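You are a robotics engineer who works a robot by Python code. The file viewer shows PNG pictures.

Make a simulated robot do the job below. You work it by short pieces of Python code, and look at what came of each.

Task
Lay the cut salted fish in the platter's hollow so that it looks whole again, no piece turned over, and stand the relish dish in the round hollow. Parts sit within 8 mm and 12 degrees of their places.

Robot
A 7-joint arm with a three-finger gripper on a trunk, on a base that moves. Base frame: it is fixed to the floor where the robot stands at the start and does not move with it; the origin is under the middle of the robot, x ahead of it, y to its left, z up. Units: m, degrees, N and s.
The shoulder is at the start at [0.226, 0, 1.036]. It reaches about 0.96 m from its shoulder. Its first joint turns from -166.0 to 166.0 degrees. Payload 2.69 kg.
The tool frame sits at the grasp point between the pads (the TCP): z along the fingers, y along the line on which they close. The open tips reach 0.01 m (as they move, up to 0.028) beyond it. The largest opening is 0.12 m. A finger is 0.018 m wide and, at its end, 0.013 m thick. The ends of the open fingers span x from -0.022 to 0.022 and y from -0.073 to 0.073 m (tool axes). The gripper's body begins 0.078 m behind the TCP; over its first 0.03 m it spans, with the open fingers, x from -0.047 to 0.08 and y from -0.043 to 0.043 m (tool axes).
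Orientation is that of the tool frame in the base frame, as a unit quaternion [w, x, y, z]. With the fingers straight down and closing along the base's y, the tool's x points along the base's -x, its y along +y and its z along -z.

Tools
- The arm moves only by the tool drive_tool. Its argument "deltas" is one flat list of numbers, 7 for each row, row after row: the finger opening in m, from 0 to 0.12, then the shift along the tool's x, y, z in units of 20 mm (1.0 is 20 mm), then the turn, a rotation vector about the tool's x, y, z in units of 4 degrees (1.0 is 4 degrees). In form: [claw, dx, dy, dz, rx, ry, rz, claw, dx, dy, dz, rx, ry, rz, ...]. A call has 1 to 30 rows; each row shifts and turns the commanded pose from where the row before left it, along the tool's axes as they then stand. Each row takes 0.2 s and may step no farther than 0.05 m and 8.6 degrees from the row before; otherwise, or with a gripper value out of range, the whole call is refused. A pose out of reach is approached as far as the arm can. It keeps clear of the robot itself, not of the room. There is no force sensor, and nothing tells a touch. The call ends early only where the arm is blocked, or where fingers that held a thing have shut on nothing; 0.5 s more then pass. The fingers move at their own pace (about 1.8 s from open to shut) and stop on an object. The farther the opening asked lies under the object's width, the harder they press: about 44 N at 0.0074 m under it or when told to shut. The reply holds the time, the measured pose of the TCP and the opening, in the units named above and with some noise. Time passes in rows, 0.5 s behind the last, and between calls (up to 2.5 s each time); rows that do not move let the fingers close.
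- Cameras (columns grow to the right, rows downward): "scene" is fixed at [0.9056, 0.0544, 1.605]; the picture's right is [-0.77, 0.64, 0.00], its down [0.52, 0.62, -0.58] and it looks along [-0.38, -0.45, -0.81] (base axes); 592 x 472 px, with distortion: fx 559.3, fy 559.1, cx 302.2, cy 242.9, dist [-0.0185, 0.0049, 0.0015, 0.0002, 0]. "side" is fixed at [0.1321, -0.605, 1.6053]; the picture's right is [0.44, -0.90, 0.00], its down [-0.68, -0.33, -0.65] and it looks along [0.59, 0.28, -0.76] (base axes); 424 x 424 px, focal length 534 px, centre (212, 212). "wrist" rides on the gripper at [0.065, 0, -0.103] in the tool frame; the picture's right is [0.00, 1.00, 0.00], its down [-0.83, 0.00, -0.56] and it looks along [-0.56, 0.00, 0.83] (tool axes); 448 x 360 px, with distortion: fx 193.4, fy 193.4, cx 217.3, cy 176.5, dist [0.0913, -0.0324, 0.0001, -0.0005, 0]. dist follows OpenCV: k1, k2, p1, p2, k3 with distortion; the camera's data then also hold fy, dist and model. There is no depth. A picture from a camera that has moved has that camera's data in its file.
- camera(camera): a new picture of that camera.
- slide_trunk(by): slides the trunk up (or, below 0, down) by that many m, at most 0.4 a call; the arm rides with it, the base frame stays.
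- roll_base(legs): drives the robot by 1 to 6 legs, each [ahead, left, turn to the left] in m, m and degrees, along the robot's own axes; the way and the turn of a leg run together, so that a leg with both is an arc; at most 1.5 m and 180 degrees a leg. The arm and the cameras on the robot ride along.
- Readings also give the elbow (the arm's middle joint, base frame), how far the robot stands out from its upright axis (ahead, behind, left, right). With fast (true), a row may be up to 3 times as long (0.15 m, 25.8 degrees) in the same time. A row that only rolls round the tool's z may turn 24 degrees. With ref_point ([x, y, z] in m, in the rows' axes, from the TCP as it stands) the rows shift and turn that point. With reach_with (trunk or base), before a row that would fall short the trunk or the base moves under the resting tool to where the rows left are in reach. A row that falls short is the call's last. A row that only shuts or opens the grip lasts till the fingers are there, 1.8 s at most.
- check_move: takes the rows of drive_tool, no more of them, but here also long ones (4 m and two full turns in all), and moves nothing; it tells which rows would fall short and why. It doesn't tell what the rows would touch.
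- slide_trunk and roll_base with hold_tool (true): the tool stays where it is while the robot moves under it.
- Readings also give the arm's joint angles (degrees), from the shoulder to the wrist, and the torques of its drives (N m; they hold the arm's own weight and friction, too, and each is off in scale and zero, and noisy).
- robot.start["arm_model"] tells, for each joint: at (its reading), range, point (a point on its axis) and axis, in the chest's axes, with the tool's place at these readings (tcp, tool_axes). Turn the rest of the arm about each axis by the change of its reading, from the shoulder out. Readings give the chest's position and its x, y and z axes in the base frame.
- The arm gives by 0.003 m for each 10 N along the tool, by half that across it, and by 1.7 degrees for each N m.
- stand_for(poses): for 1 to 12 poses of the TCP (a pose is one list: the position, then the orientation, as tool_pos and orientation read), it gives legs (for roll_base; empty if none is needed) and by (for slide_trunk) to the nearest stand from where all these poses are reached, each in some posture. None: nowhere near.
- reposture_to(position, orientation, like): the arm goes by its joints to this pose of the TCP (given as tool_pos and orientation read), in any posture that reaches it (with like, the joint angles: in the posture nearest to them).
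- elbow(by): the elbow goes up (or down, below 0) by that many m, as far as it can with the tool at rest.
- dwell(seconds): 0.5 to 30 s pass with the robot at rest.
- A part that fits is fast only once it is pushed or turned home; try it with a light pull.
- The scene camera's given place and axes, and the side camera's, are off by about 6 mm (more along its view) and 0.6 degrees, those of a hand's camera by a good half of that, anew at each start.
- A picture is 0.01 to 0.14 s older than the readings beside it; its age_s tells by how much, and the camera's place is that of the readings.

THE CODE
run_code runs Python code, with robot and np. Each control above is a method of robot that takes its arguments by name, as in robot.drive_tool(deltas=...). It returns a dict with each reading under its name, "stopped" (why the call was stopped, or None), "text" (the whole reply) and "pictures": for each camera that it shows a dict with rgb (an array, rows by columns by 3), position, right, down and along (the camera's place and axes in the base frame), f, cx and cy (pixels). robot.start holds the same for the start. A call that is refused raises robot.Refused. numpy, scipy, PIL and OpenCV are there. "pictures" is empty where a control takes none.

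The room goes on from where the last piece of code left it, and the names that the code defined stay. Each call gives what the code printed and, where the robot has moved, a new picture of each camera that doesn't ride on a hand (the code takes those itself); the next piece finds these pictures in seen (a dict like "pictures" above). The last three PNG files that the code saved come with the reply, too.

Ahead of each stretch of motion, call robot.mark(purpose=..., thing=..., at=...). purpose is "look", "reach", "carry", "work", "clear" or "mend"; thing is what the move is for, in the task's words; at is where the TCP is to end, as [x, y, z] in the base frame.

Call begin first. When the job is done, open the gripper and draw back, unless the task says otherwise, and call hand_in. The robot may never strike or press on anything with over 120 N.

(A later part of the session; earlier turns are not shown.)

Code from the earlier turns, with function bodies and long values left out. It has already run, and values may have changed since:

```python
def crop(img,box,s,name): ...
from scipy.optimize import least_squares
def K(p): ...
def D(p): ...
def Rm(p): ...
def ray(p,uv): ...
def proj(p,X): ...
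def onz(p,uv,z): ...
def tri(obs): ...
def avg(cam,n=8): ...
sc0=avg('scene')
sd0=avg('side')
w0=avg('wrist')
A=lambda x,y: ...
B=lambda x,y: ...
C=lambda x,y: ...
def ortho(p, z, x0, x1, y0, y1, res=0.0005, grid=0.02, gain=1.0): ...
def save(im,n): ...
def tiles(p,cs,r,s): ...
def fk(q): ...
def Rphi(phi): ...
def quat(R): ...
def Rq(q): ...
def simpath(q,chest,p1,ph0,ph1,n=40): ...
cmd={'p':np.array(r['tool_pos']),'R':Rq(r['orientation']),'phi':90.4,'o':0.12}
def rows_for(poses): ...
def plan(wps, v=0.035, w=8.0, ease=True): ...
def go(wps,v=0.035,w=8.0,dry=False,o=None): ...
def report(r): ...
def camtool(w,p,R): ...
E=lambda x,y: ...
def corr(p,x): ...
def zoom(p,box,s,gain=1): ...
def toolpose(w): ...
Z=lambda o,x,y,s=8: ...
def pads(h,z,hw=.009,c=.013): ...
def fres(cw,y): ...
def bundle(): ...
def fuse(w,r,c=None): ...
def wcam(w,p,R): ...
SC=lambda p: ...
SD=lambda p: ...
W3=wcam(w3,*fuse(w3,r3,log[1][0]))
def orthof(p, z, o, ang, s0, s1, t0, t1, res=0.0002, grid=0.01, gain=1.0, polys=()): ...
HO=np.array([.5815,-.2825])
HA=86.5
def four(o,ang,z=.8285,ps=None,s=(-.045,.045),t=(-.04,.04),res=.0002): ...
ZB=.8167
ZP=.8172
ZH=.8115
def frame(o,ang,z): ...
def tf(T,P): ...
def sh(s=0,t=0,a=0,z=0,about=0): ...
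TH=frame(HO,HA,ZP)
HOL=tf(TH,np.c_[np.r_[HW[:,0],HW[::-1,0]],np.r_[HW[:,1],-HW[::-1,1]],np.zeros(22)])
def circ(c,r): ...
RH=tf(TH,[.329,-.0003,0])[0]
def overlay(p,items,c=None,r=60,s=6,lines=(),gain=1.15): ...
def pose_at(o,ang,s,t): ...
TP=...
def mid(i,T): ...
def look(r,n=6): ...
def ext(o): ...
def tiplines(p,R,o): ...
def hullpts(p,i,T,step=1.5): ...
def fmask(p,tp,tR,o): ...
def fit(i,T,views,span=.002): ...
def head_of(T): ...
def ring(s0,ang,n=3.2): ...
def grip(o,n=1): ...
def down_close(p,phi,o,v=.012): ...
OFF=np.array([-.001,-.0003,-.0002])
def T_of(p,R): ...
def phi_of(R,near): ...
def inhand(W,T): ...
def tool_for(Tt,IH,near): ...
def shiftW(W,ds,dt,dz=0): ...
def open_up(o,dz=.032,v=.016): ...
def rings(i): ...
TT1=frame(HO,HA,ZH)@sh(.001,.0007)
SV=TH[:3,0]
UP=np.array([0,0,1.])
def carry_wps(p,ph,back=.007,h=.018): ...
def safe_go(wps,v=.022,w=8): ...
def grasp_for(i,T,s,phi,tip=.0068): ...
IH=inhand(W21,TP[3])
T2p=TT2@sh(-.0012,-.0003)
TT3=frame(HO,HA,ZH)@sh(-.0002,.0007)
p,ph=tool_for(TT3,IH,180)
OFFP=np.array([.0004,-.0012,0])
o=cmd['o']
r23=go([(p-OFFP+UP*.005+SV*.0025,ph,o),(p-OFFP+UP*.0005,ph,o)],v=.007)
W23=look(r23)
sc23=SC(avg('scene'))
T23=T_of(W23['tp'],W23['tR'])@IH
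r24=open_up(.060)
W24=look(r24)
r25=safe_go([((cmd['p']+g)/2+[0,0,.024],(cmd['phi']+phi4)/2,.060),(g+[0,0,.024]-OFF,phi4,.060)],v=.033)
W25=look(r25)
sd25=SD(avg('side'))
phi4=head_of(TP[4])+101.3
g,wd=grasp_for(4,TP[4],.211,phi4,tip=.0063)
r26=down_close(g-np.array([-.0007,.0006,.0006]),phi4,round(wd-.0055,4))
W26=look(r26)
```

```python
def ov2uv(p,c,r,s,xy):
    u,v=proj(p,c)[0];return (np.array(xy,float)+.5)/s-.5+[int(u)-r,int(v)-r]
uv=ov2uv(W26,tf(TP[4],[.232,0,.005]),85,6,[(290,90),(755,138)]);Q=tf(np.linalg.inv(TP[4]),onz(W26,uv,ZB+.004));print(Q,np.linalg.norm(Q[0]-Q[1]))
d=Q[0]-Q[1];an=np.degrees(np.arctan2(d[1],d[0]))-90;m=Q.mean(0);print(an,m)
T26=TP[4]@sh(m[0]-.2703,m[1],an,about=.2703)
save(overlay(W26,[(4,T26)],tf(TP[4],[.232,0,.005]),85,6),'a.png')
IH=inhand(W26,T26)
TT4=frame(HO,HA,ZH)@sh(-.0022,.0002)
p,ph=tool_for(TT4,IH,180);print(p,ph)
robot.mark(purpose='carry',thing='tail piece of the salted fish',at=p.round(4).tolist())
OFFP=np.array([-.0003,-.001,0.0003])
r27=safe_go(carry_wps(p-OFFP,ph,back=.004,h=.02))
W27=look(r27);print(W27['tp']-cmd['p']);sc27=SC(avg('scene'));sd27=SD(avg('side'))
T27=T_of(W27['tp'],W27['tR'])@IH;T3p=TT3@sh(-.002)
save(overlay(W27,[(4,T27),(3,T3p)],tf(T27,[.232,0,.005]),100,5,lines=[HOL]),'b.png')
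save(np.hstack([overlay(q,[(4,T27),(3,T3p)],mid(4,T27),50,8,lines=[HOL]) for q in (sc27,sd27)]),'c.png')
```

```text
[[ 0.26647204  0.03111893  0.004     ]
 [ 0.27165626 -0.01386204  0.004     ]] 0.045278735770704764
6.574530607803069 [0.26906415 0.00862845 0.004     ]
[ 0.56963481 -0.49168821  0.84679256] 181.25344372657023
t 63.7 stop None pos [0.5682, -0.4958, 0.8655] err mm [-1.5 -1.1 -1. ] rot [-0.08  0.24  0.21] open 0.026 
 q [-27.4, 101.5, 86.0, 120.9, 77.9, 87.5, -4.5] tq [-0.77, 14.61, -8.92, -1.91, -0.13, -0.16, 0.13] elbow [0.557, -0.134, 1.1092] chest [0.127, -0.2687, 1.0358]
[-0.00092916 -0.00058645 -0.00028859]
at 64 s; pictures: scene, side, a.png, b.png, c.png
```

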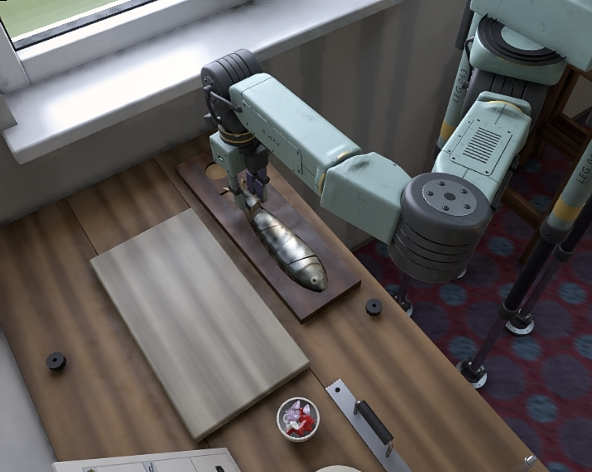

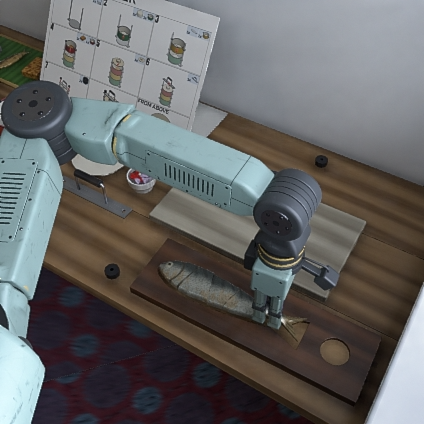

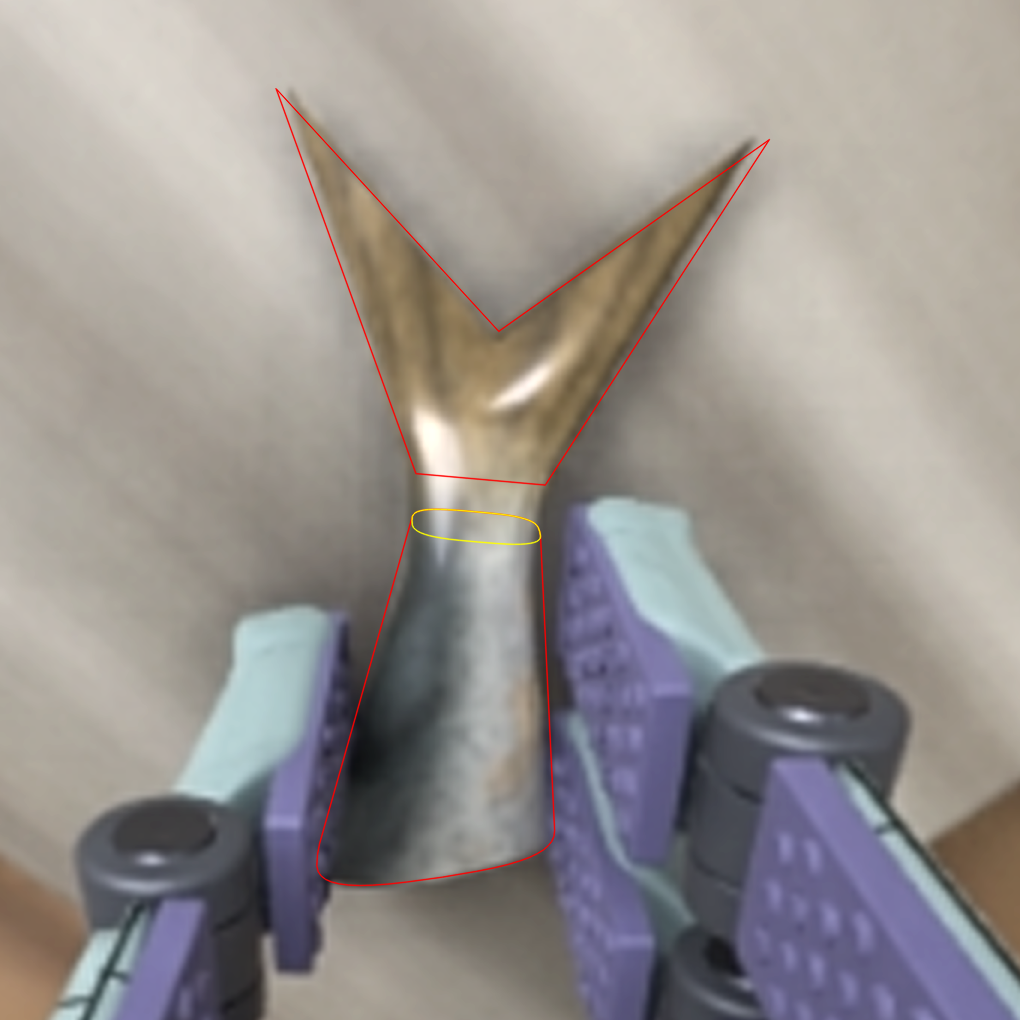

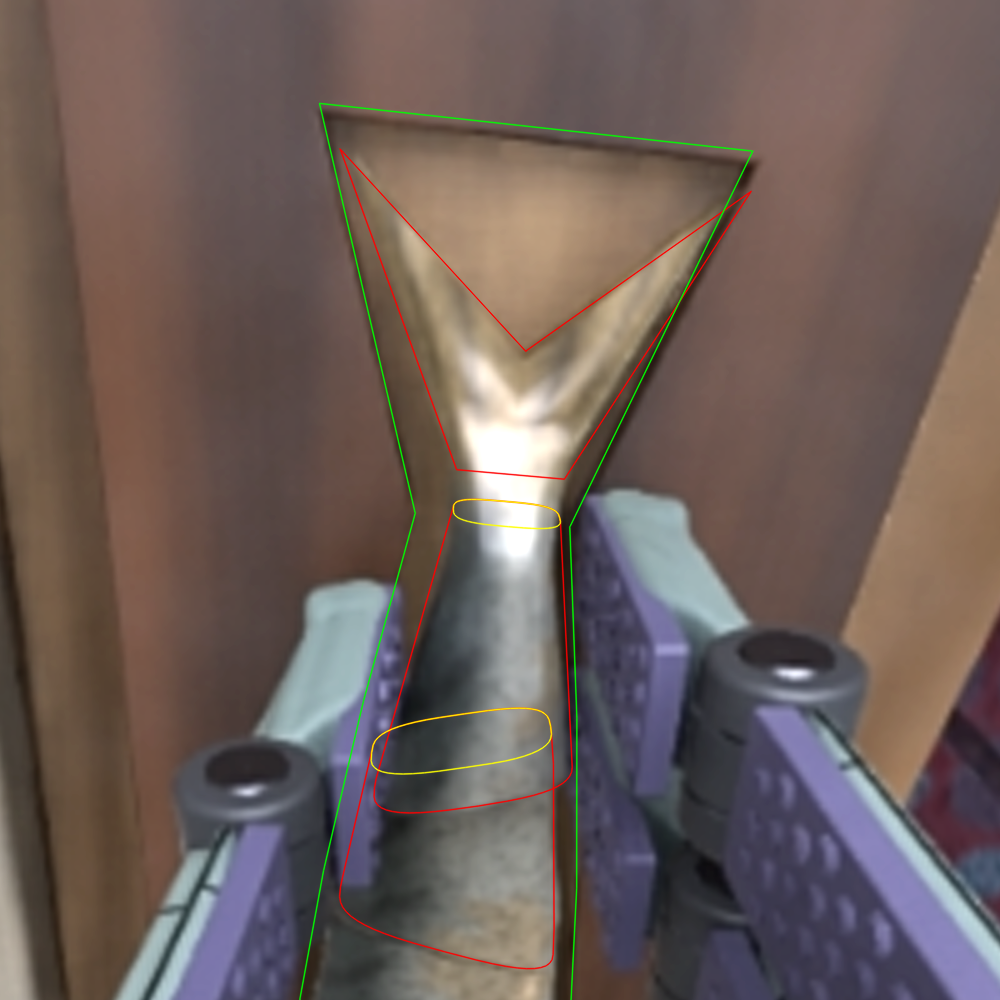

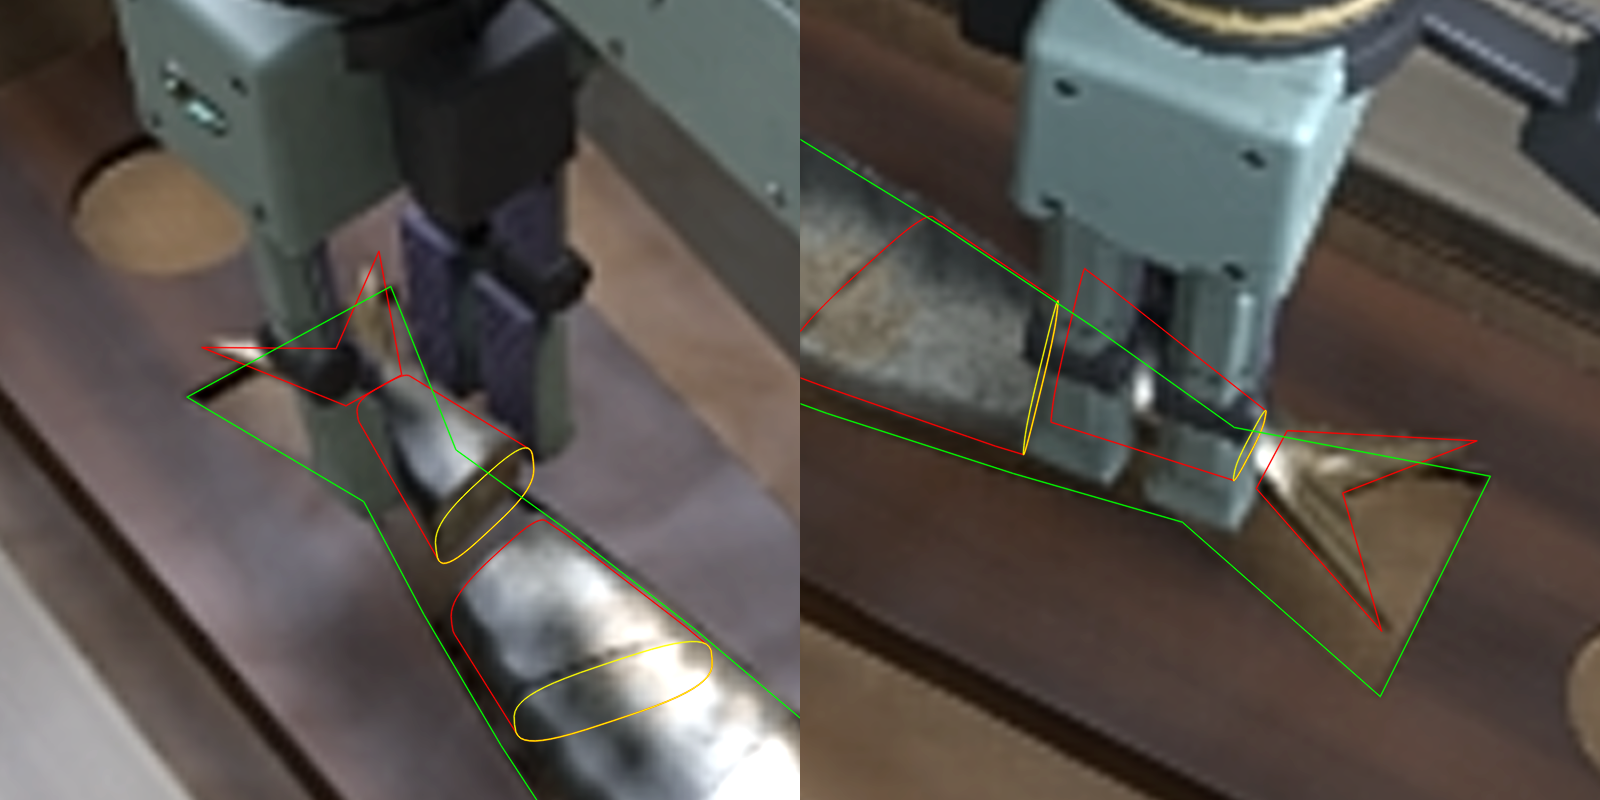

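```python
print([ (tf(np.linalg.inv(TH),L)*1000).round(1)[:2].tolist() for L in tiplines(p,Rphi(ph),.026)])
Q=tf(np.linalg.inv(TH)@T3p,rings(3)[-1]);print('C rear corner',Q[Q[:,0].argmax()]*1000)
OFFP=np.array([-.0006,-.001,0.]);o=cmd['o']
r28=go([(p-OFFP+UP*.005+SV*.002,ph,o),(p-OFFP+UP*.0002+SV*.0002,ph,o)],v=.007)
W28=look(r28);print(W28['tp']-cmd['p']);sc28=SC(avg('scene'));sd28=SD(avg('side'))
T28=T_of(W28['tp'],W28['tR'])@IH
save(overlay(W28,[],tf(T28,[.23,0,.005]),100,5),'a.png')
save(np.hstack([overlay(q,[],mid(4,T28),50,8,gain=1.4) for q in (sc28,sd28)]),'b.png')
```

```text
[[[217.4, 14.6, 1.7], [199.5, 13.1, 1.7]], [[232.5, -10.2, 1.7], [214.6, -11.7, 1.7]], [[206.6, -12.4, 1.7], [188.7, -13.9, 1.7]]]
C rear corner [189.71265928 -14.42913089   3.3652545 ]
t 64.8 stop None pos [0.5682, -0.4915, 0.8473] err mm [-2.  -0.6  0.3] rot [-0.    0.16 -0.04] open 0.026 
 q [-27.8, 100.3, 88.2, 121.8, 80.1, 86.1, -4.6] tq [-0.16, 14.79, -8.6, -1.59, 0.01, -0.12, 0.04] elbow [0.5552, -0.1317, 1.1007] chest [0.1269, -0.2687, 1.0358]
[-0.00098119 -0.00053589 -0.00013025]
at 65 s; pictures: scene, side, a.png, b.png
```

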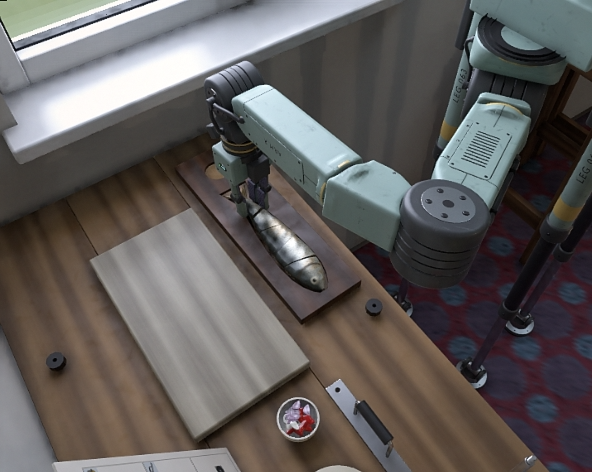

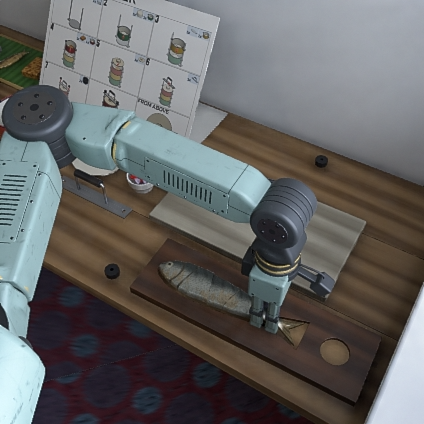

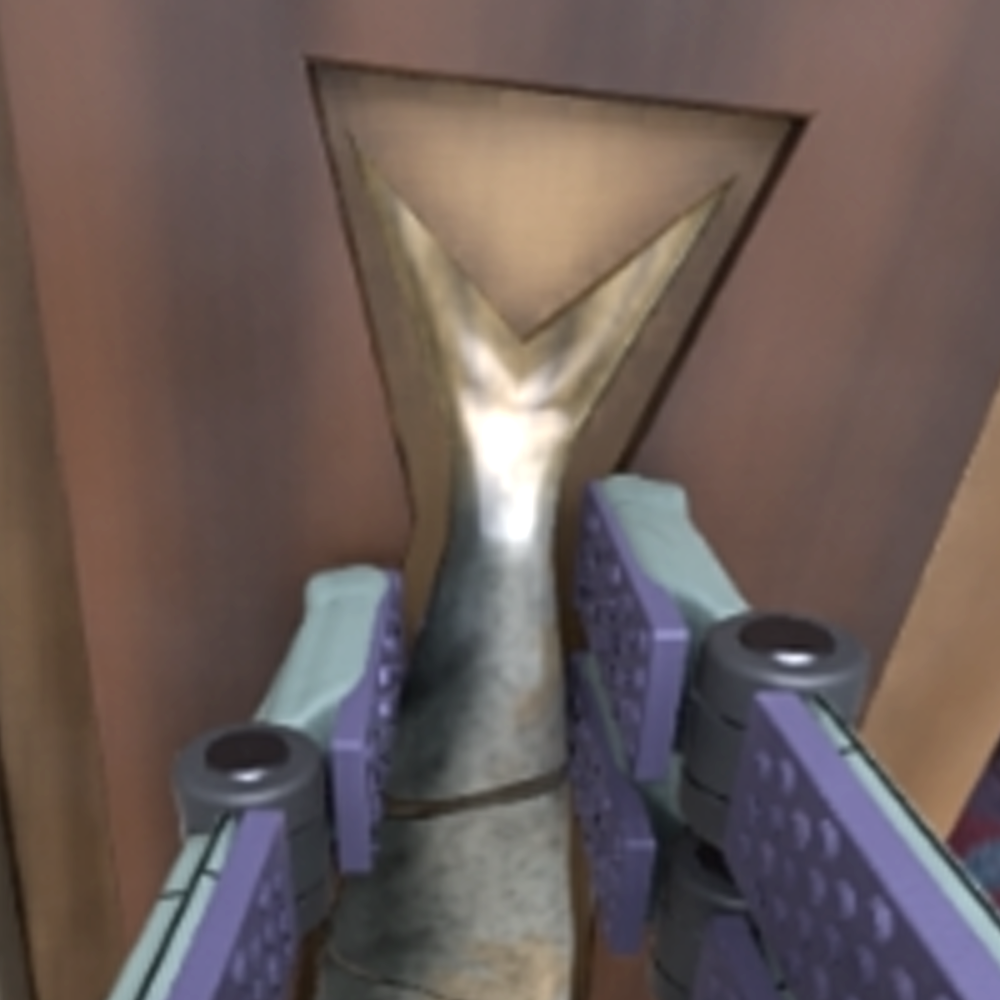

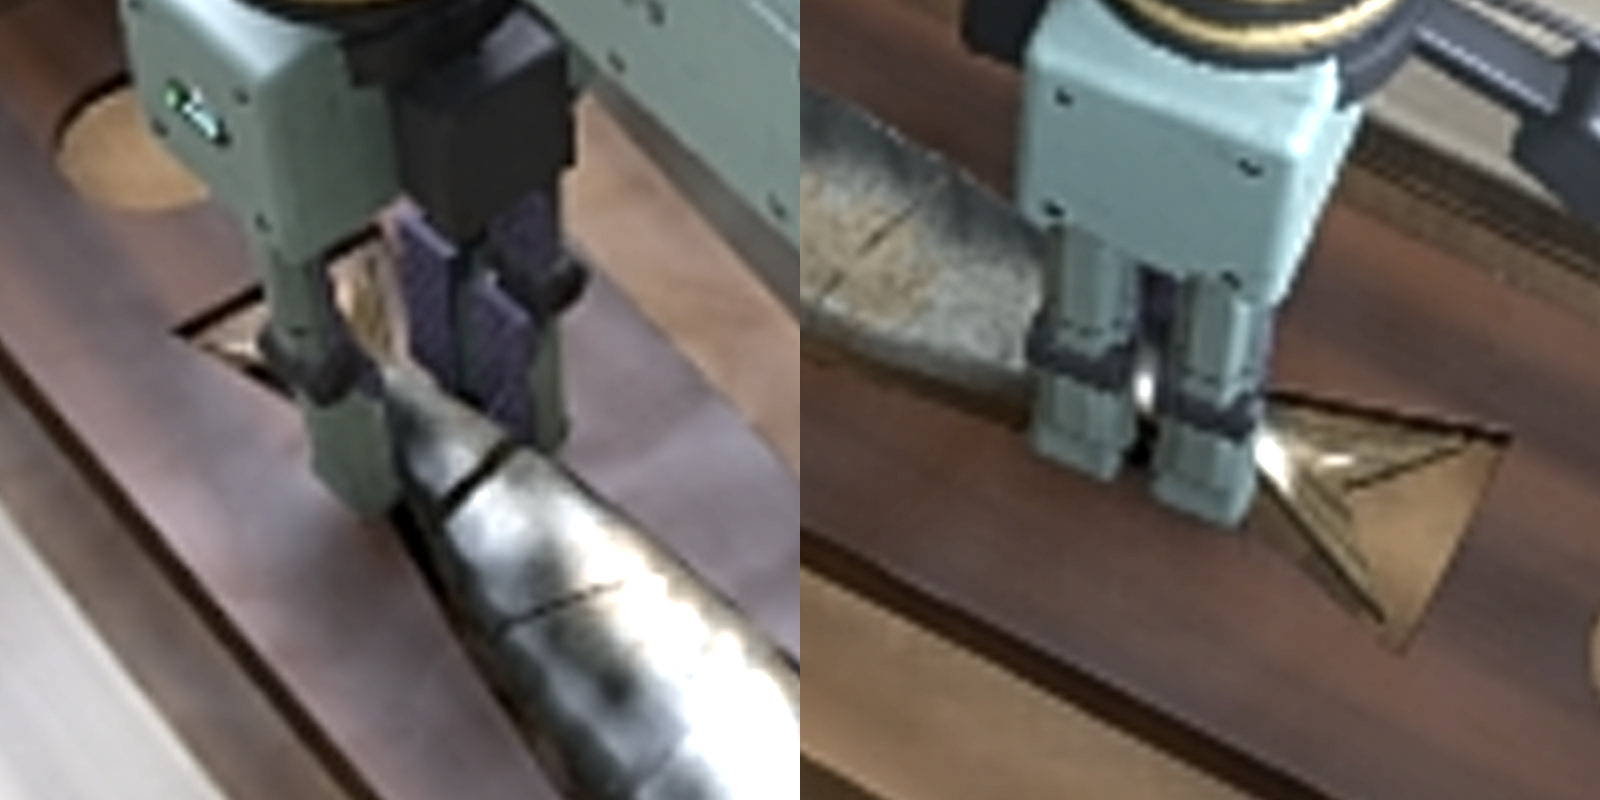

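```python
S0=SC(sc0);D0=SD(sd0)
a=[Z((266,390),x-960,y-960) for x,y in [(1045,1185),(1219,1014),(1392,1185),(1219,1358),(1096,1063),(1341,1064),(1096,1307),(1341,1307)]]
b=[Z((110,149),x-960,y-1440) for x,y in [(1094,1660),(1215,1565),(1329,1640),(1210,1737)]]
def dres(x):
    return np.r_[np.linalg.norm(onz(S0,a,x[2])[:,:2]-x[:2],axis=1)-x[3],np.linalg.norm(onz(D0,b,x[2])[:,:2]-x[:2],axis=1)-x[3]]*1000
s=least_squares(dres,[.751,-.145,.833,.029]);print(s.x,s.fun.round(1));DX=s.x
ZT=.8025
def dish(c,zb,R=.029,H=.030,rf=.0195,hf=.012): return [circ([c[0],c[1],zb+H],R),circ([c[0],c[1],zb+hf],R),circ([c[0],c[1],zb],rf)]
save(np.vstack([np.hstack([overlay(q,[],[DX[0],DX[1],.82],r_,s_,lines=L) for q,r_,s_ in ((sc28,30,8),(D0,24,10),(W3,40,6),(wcam(w0,*toolpose(w0)),20,12))]) for L in (dish(DX,ZT),[])]),'a.png')
save(ortho(D0,.81,.62,.9,-.25,.06,.0004,gain=1.2),'b.png')
for z in (.96,.97,.98): print(z,onz(S0,[(17,152),(380,0)],z).round(3).tolist(),onz(D0,[(424,283),(364,424)],z).round(3).tolist())
print(RH)
```

```text
[ 0.75028658 -0.14535976  0.83392507  0.02989006] [ 0.2 -0.1 -0.1 -0.   0.3 -0.2 -0.1 -0.1 -0.1  0.5 -0.8  0.6]
0.96 [[0.844, -0.734, 0.96], [0.097, -0.659, 0.96]] [[0.638, -0.693, 0.96], [0.409, -0.67, 0.96]]
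0.97 [[0.845, -0.722, 0.97], [0.11, -0.648, 0.97]] [[0.63, -0.691, 0.97], [0.404, -0.669, 0.97]]
0.98 [[0.846, -0.71, 0.98], [0.122, -0.637, 0.98]] [[0.622, -0.69, 0.98], [0.4, -0.668, 0.98]]
[ 0.56111559 -0.61086803  0.8172    ]
at 65 s; pictures: a.png, b.png
```

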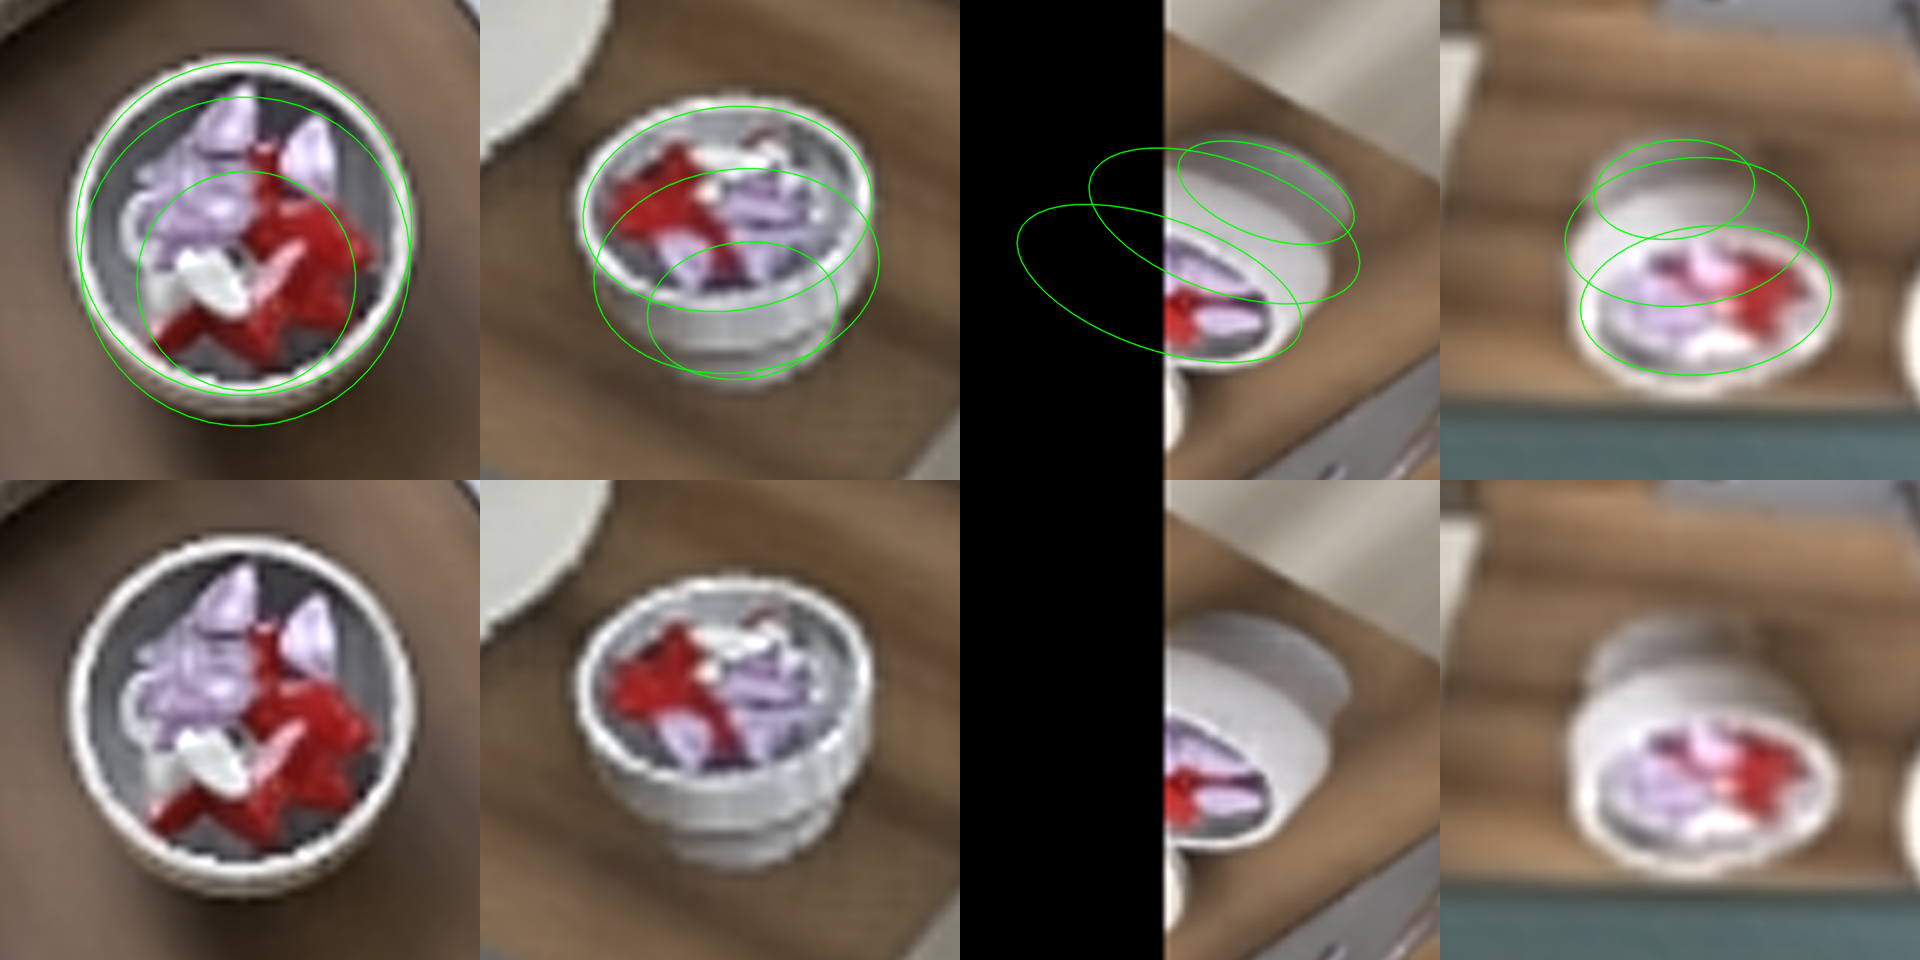

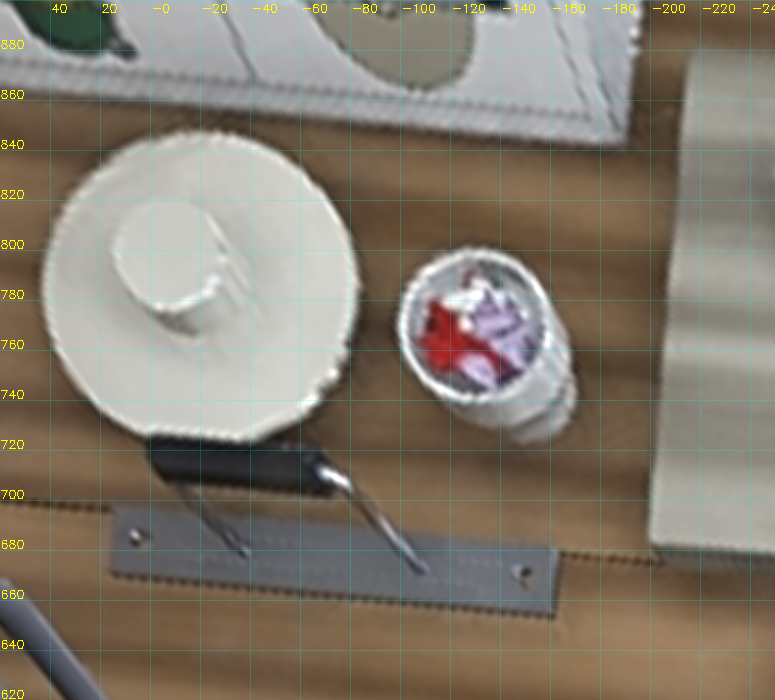

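```python
robot.mark(purpose='clear',thing='tail piece of the salted fish',at=(cmd['p']+[0,0,.032]).round(4).tolist())
r29=open_up(.046);W29=look(r29)
g=np.array([DX[0],DX[1],.8445]);phi5=130
robot.mark(purpose='reach',thing='relish dish',at=g.round(4).tolist())
r30=safe_go([((cmd['p']+g)/2+[0,0,.045],(cmd['phi']+phi5)/2,.075),(g+[0,0,.034]-OFF,phi5,.082)],v=.035)
W30=look(r30);print(W30['tp']-cmd['p']);sc30=SC(avg('scene'));sd30=SD(avg('side'))
ZT=.8015
def dish(c,zb,R=.0297,H=.0325,rf=.02,hf=.014): return [circ([c[0],c[1],zb+H],R),circ([c[0],c[1],zb+hf],.025),circ([c[0],c[1],zb],rf)]
save(overlay(W30,[],[DX[0],DX[1],.82],100,5,lines=dish(DX,ZT),gain=1),'a.png')
save(np.hstack([overlay(sd30,[],mid(2,TT1)+SV*.01,90,5,gain=1.3),overlay(W29,[],mid(3,TT1)+SV*.02,150,3)]),'b.png')
```

```text
t 66.6 stop None pos [0.5694, -0.4918, 0.8792] err mm [-0.8 -0.9  0.2] rot [0.16 0.   0.21] open 0.0459 
 q [-28.1, 102.6, 84.4, 120.9, 76.3, 88.4, -4.1] tq [-0.19, 14.55, -8.51, -2.53, -0.14, -0.01, 0.12] elbow [0.551, -0.1305, 1.1208] chest [0.1269, -0.2687, 1.0358]
t 69.7 stop None pos [0.7493, -0.1441, 0.878] err mm [-2.   1.  -0.7] rot [ 0.15 -0.07  0.13] open 0.0796 
 q [-59.9, 93.2, 81.8, 94.1, 86.2, 98.0, 105.6] tq [0.0, 19.92, -8.94, -0.92, -0.06, -0.06, 0.04] elbow [0.4338, 0.0259, 1.0638] chest [0.1269, -0.2687, 1.0362]
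[-0.00153349  0.00075431 -0.0004034 ]
at 70 s; pictures: scene, side, a.png, b.png
```

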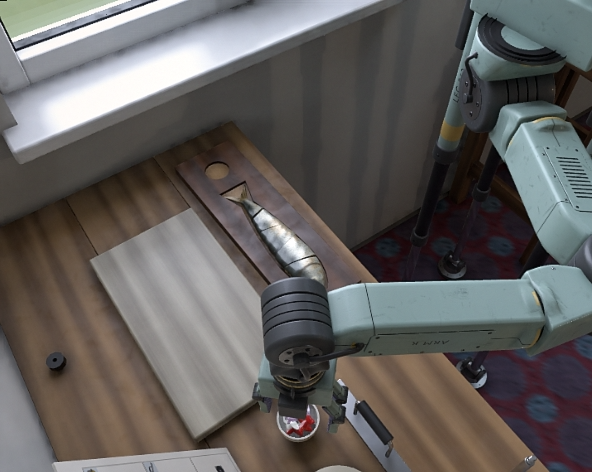

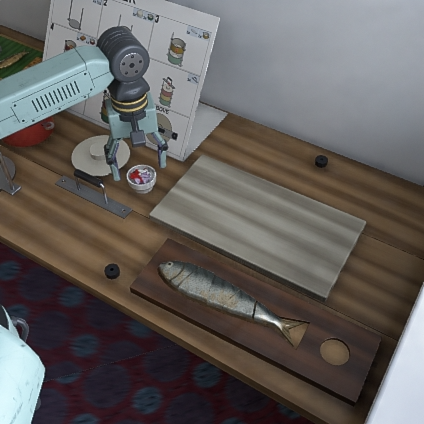

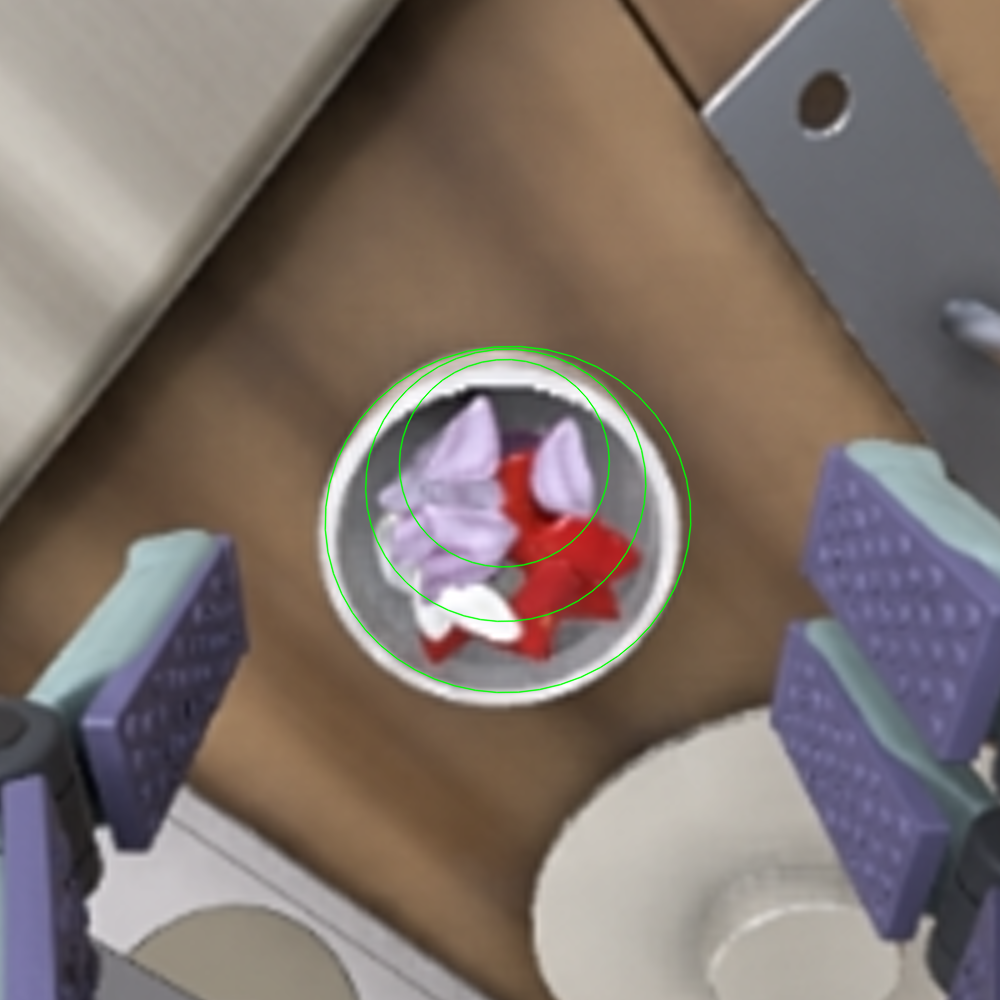

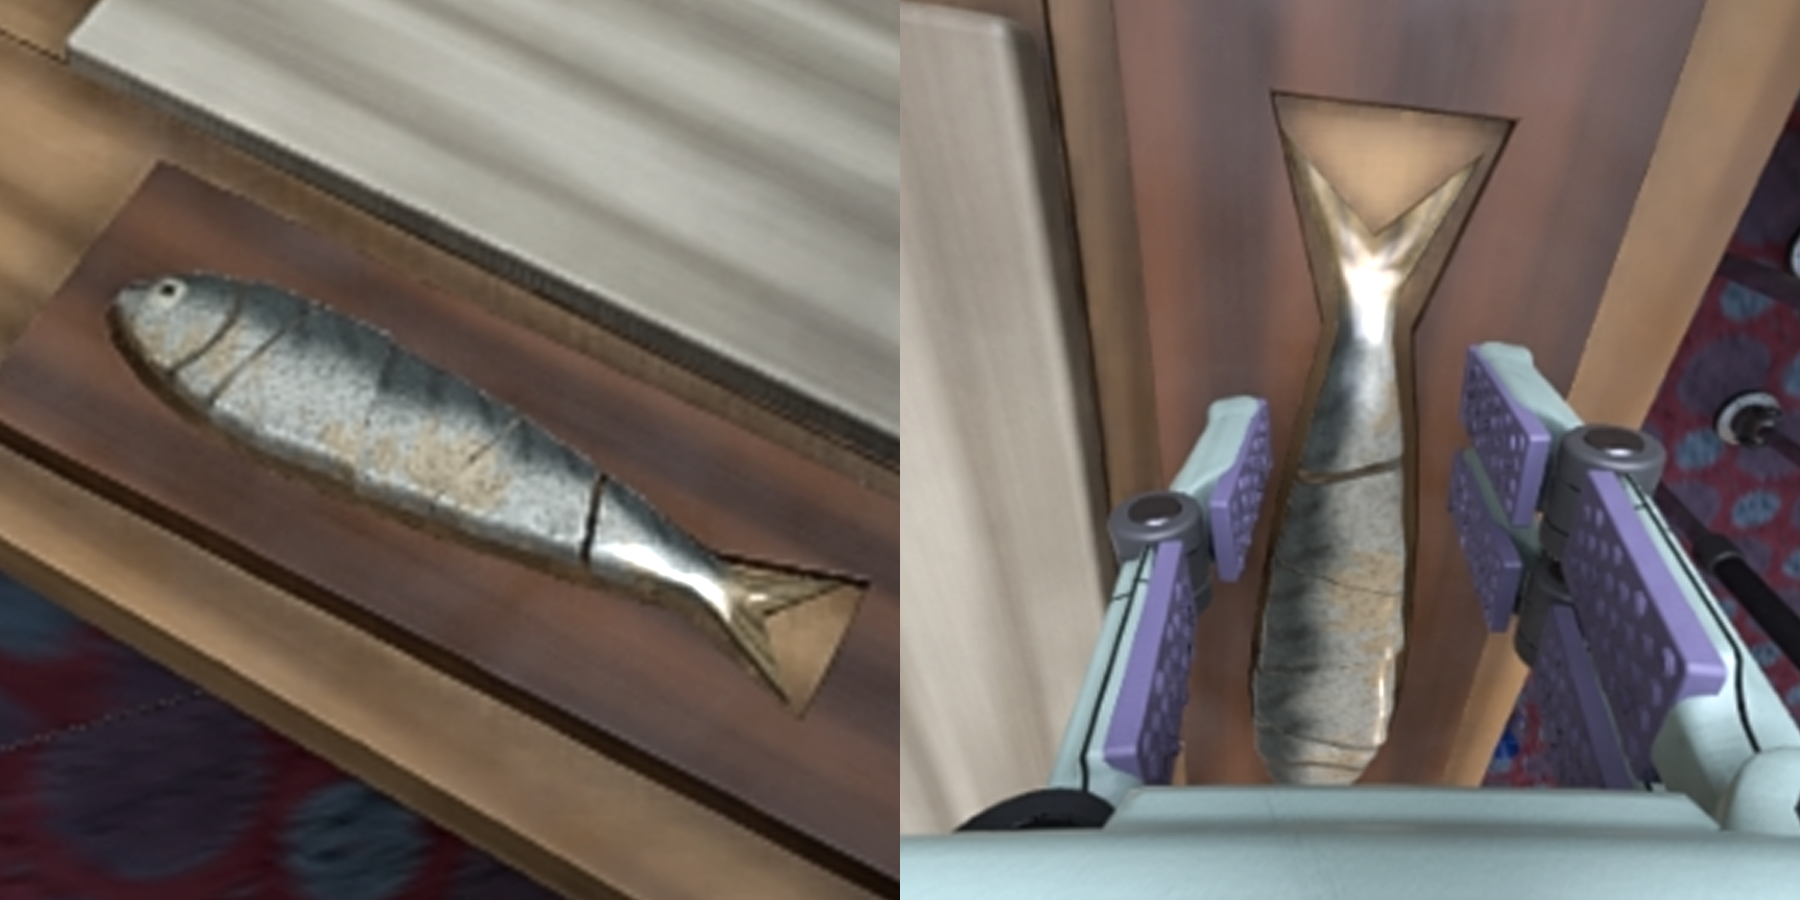

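```python
def circfit(P):
    s=least_squares(lambda x:(np.linalg.norm(P[:,:2]-x[:2],axis=1)-x[2])*1000,np.r_[P[:,:2].mean(0),.03]);return s.x
cf=circfit(onz(W30,ov2uv(W30,[DX[0],DX[1],.82],100,5,[(320,540),(682,535),(500,707),(503,362)]),.834));print(cf)
g=np.array([cf[0],cf[1],.8445]);OFFD=W30['tp']-cmd['p']
r31=down_close(g-OFFD,phi5,.054)
W31=look(r31);print(W31['tp']-cmd['p']);sd31=SD(avg('side'))
save(np.hstack([overlay(W31,[],[cf[0],cf[1],.83],80,5,lines=dish(cf,ZT)[:1],gain=1),overlay(sd31,[],[cf[0],cf[1],.83],40,10)]),'a.png')
```

```text
[ 0.75303617 -0.14434533  0.02995525]
t 71.4 stop None pos [0.7528, -0.1458, 0.846] err mm [-1.8 -0.7  1.1] rot [ 0.25 -0.03  0.24] open 0.0572 
 q [-59.6, 91.0, 84.5, 94.4, 88.7, 95.6, 105.4] tq [0.3, 19.84, -9.29, -0.89, -0.05, -0.08, 0.13] elbow [0.4359, 0.0269, 1.0461] chest [0.1269, -0.2687, 1.0362]
[-0.00104819 -0.00099351  0.00051207]
at 71 s; pictures: scene, side, a.png
```

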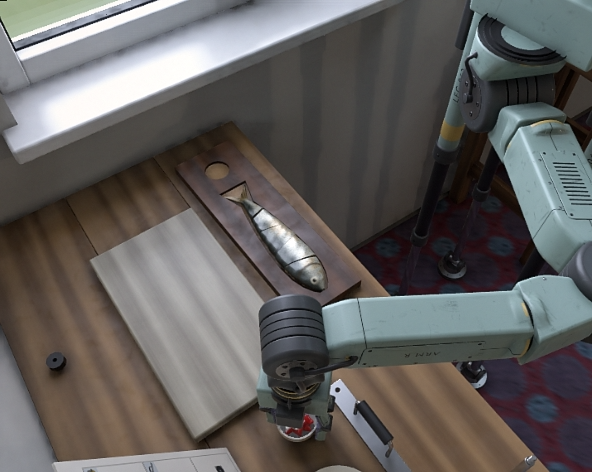

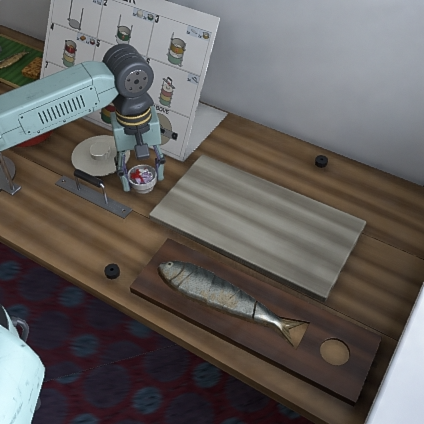

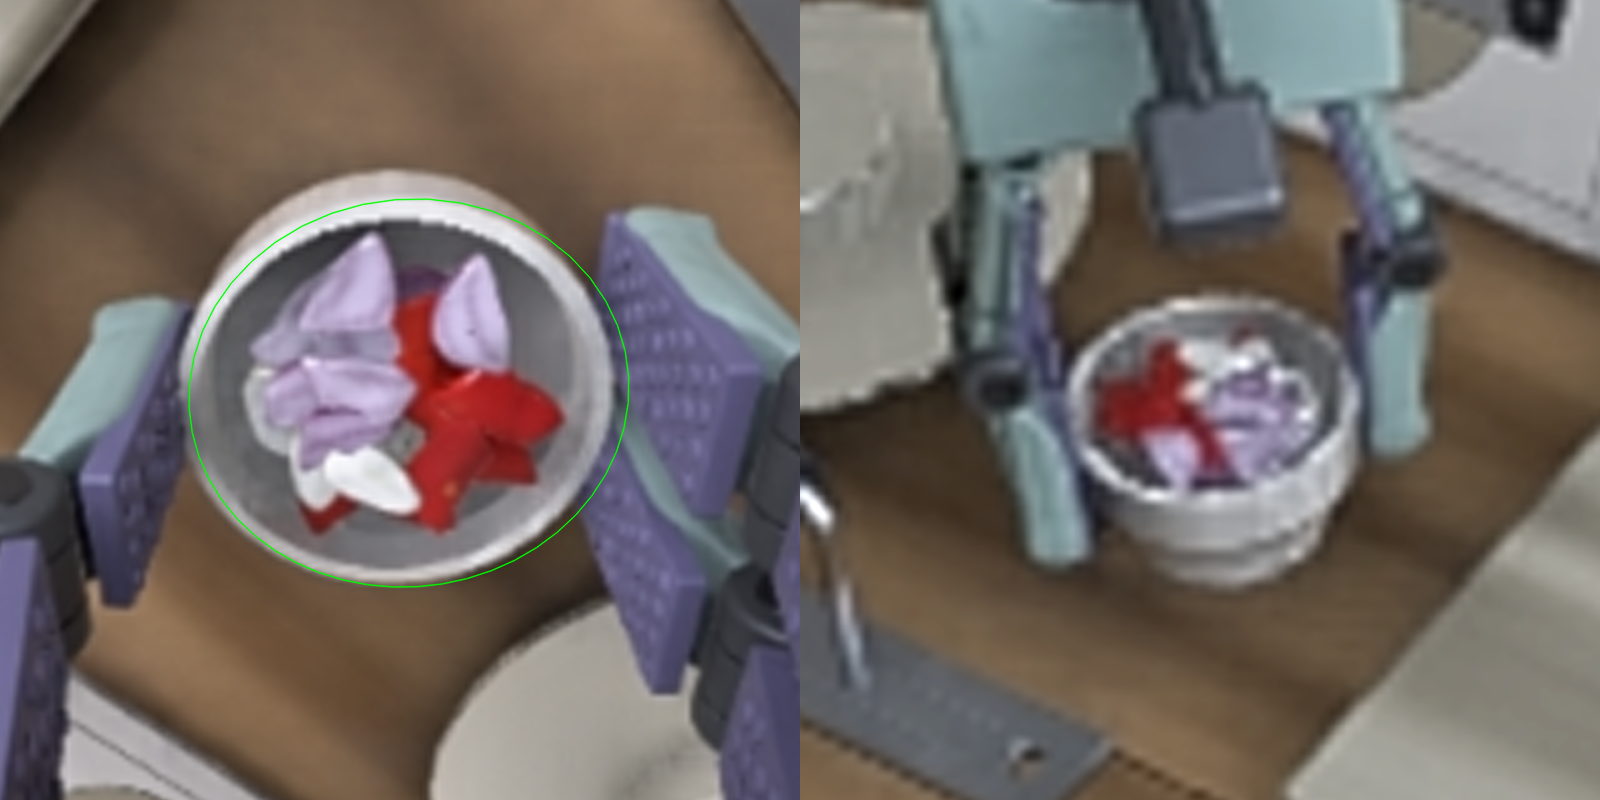

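```python
cf=circfit(onz(W31,ov2uv(W31,[cf[0],cf[1],.83],80,5,[(180,395),(617,390),(398,585),(405,198)]),.834))
DH=W31['tR'].T@(np.array([cf[0],cf[1],ZT])-W31['tp']);print(cf,DH)
ph=85.5;p=np.array([RH[0],RH[1],ZH])-Rphi(ph)@DH;print(p)
robot.mark(purpose='carry',thing='relish dish',at=p.round(4).tolist())
o=cmd['o'];c0=cmd['p'].copy();OFFP=np.array([-.0008,-.0005,0])
def at(u,z): q=c0+(p-OFFP-c0)*u;q[2]=z;return q
r32=safe_go([(at(0,.875),130,o),(at(.15,.9),124,o),(at(.8,.9),90,o),(at(.985,.888),ph,o),(at(1,p[2]+.018),ph,o)],v=.024)
W32=look(r32);print(W32['tp']-cmd['p']);sc32=SC(avg('scene'));sd32=SD(avg('side'))
dc=W32['tp']+W32['tR']@DH
save(overlay(W32,[],dc+UP*.02,130,4,lines=dish(dc,dc[2])[::2]+[HOL,circ(RH,.0235)],gain=1),'a.png')
save(orthof(W32,ZP,HO,HA,.2,.41,-.08,.08,.0002,gain=1.3),'b.png')
save(np.hstack([overlay(q,[],dc+UP*.03,66,6,lines=dish(dc,dc[2])[::2]+[circ(RH,.0235)],gain=1.3) for q in (sc32,sd32)]),'c.png')
```

```text
[ 0.75375788 -0.1454609   0.02952316] [-0.00053132  0.00027142  0.0439166 ]
[ 0.56056461 -0.61109693  0.8554166 ]
t 76.6 stop None pos [0.562, -0.609, 0.8735] err mm [0.6 1.6 0.1] rot [ 0.22 -0.12  0.26] open 0.0572 
 q [-7.8, 96.5, 83.9, 107.2, 82.0, 93.9, 84.9] tq [-0.61, 17.61, -9.87, -1.4, 0.02, -0.1, 0.06] elbow [0.587, -0.2523, 1.081] chest [0.127, -0.2687, 1.0358]
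[ 0.00016322  0.00012054 -0.00012688]
at 77 s; pictures: scene, side, a.png, b.png, c.png
```

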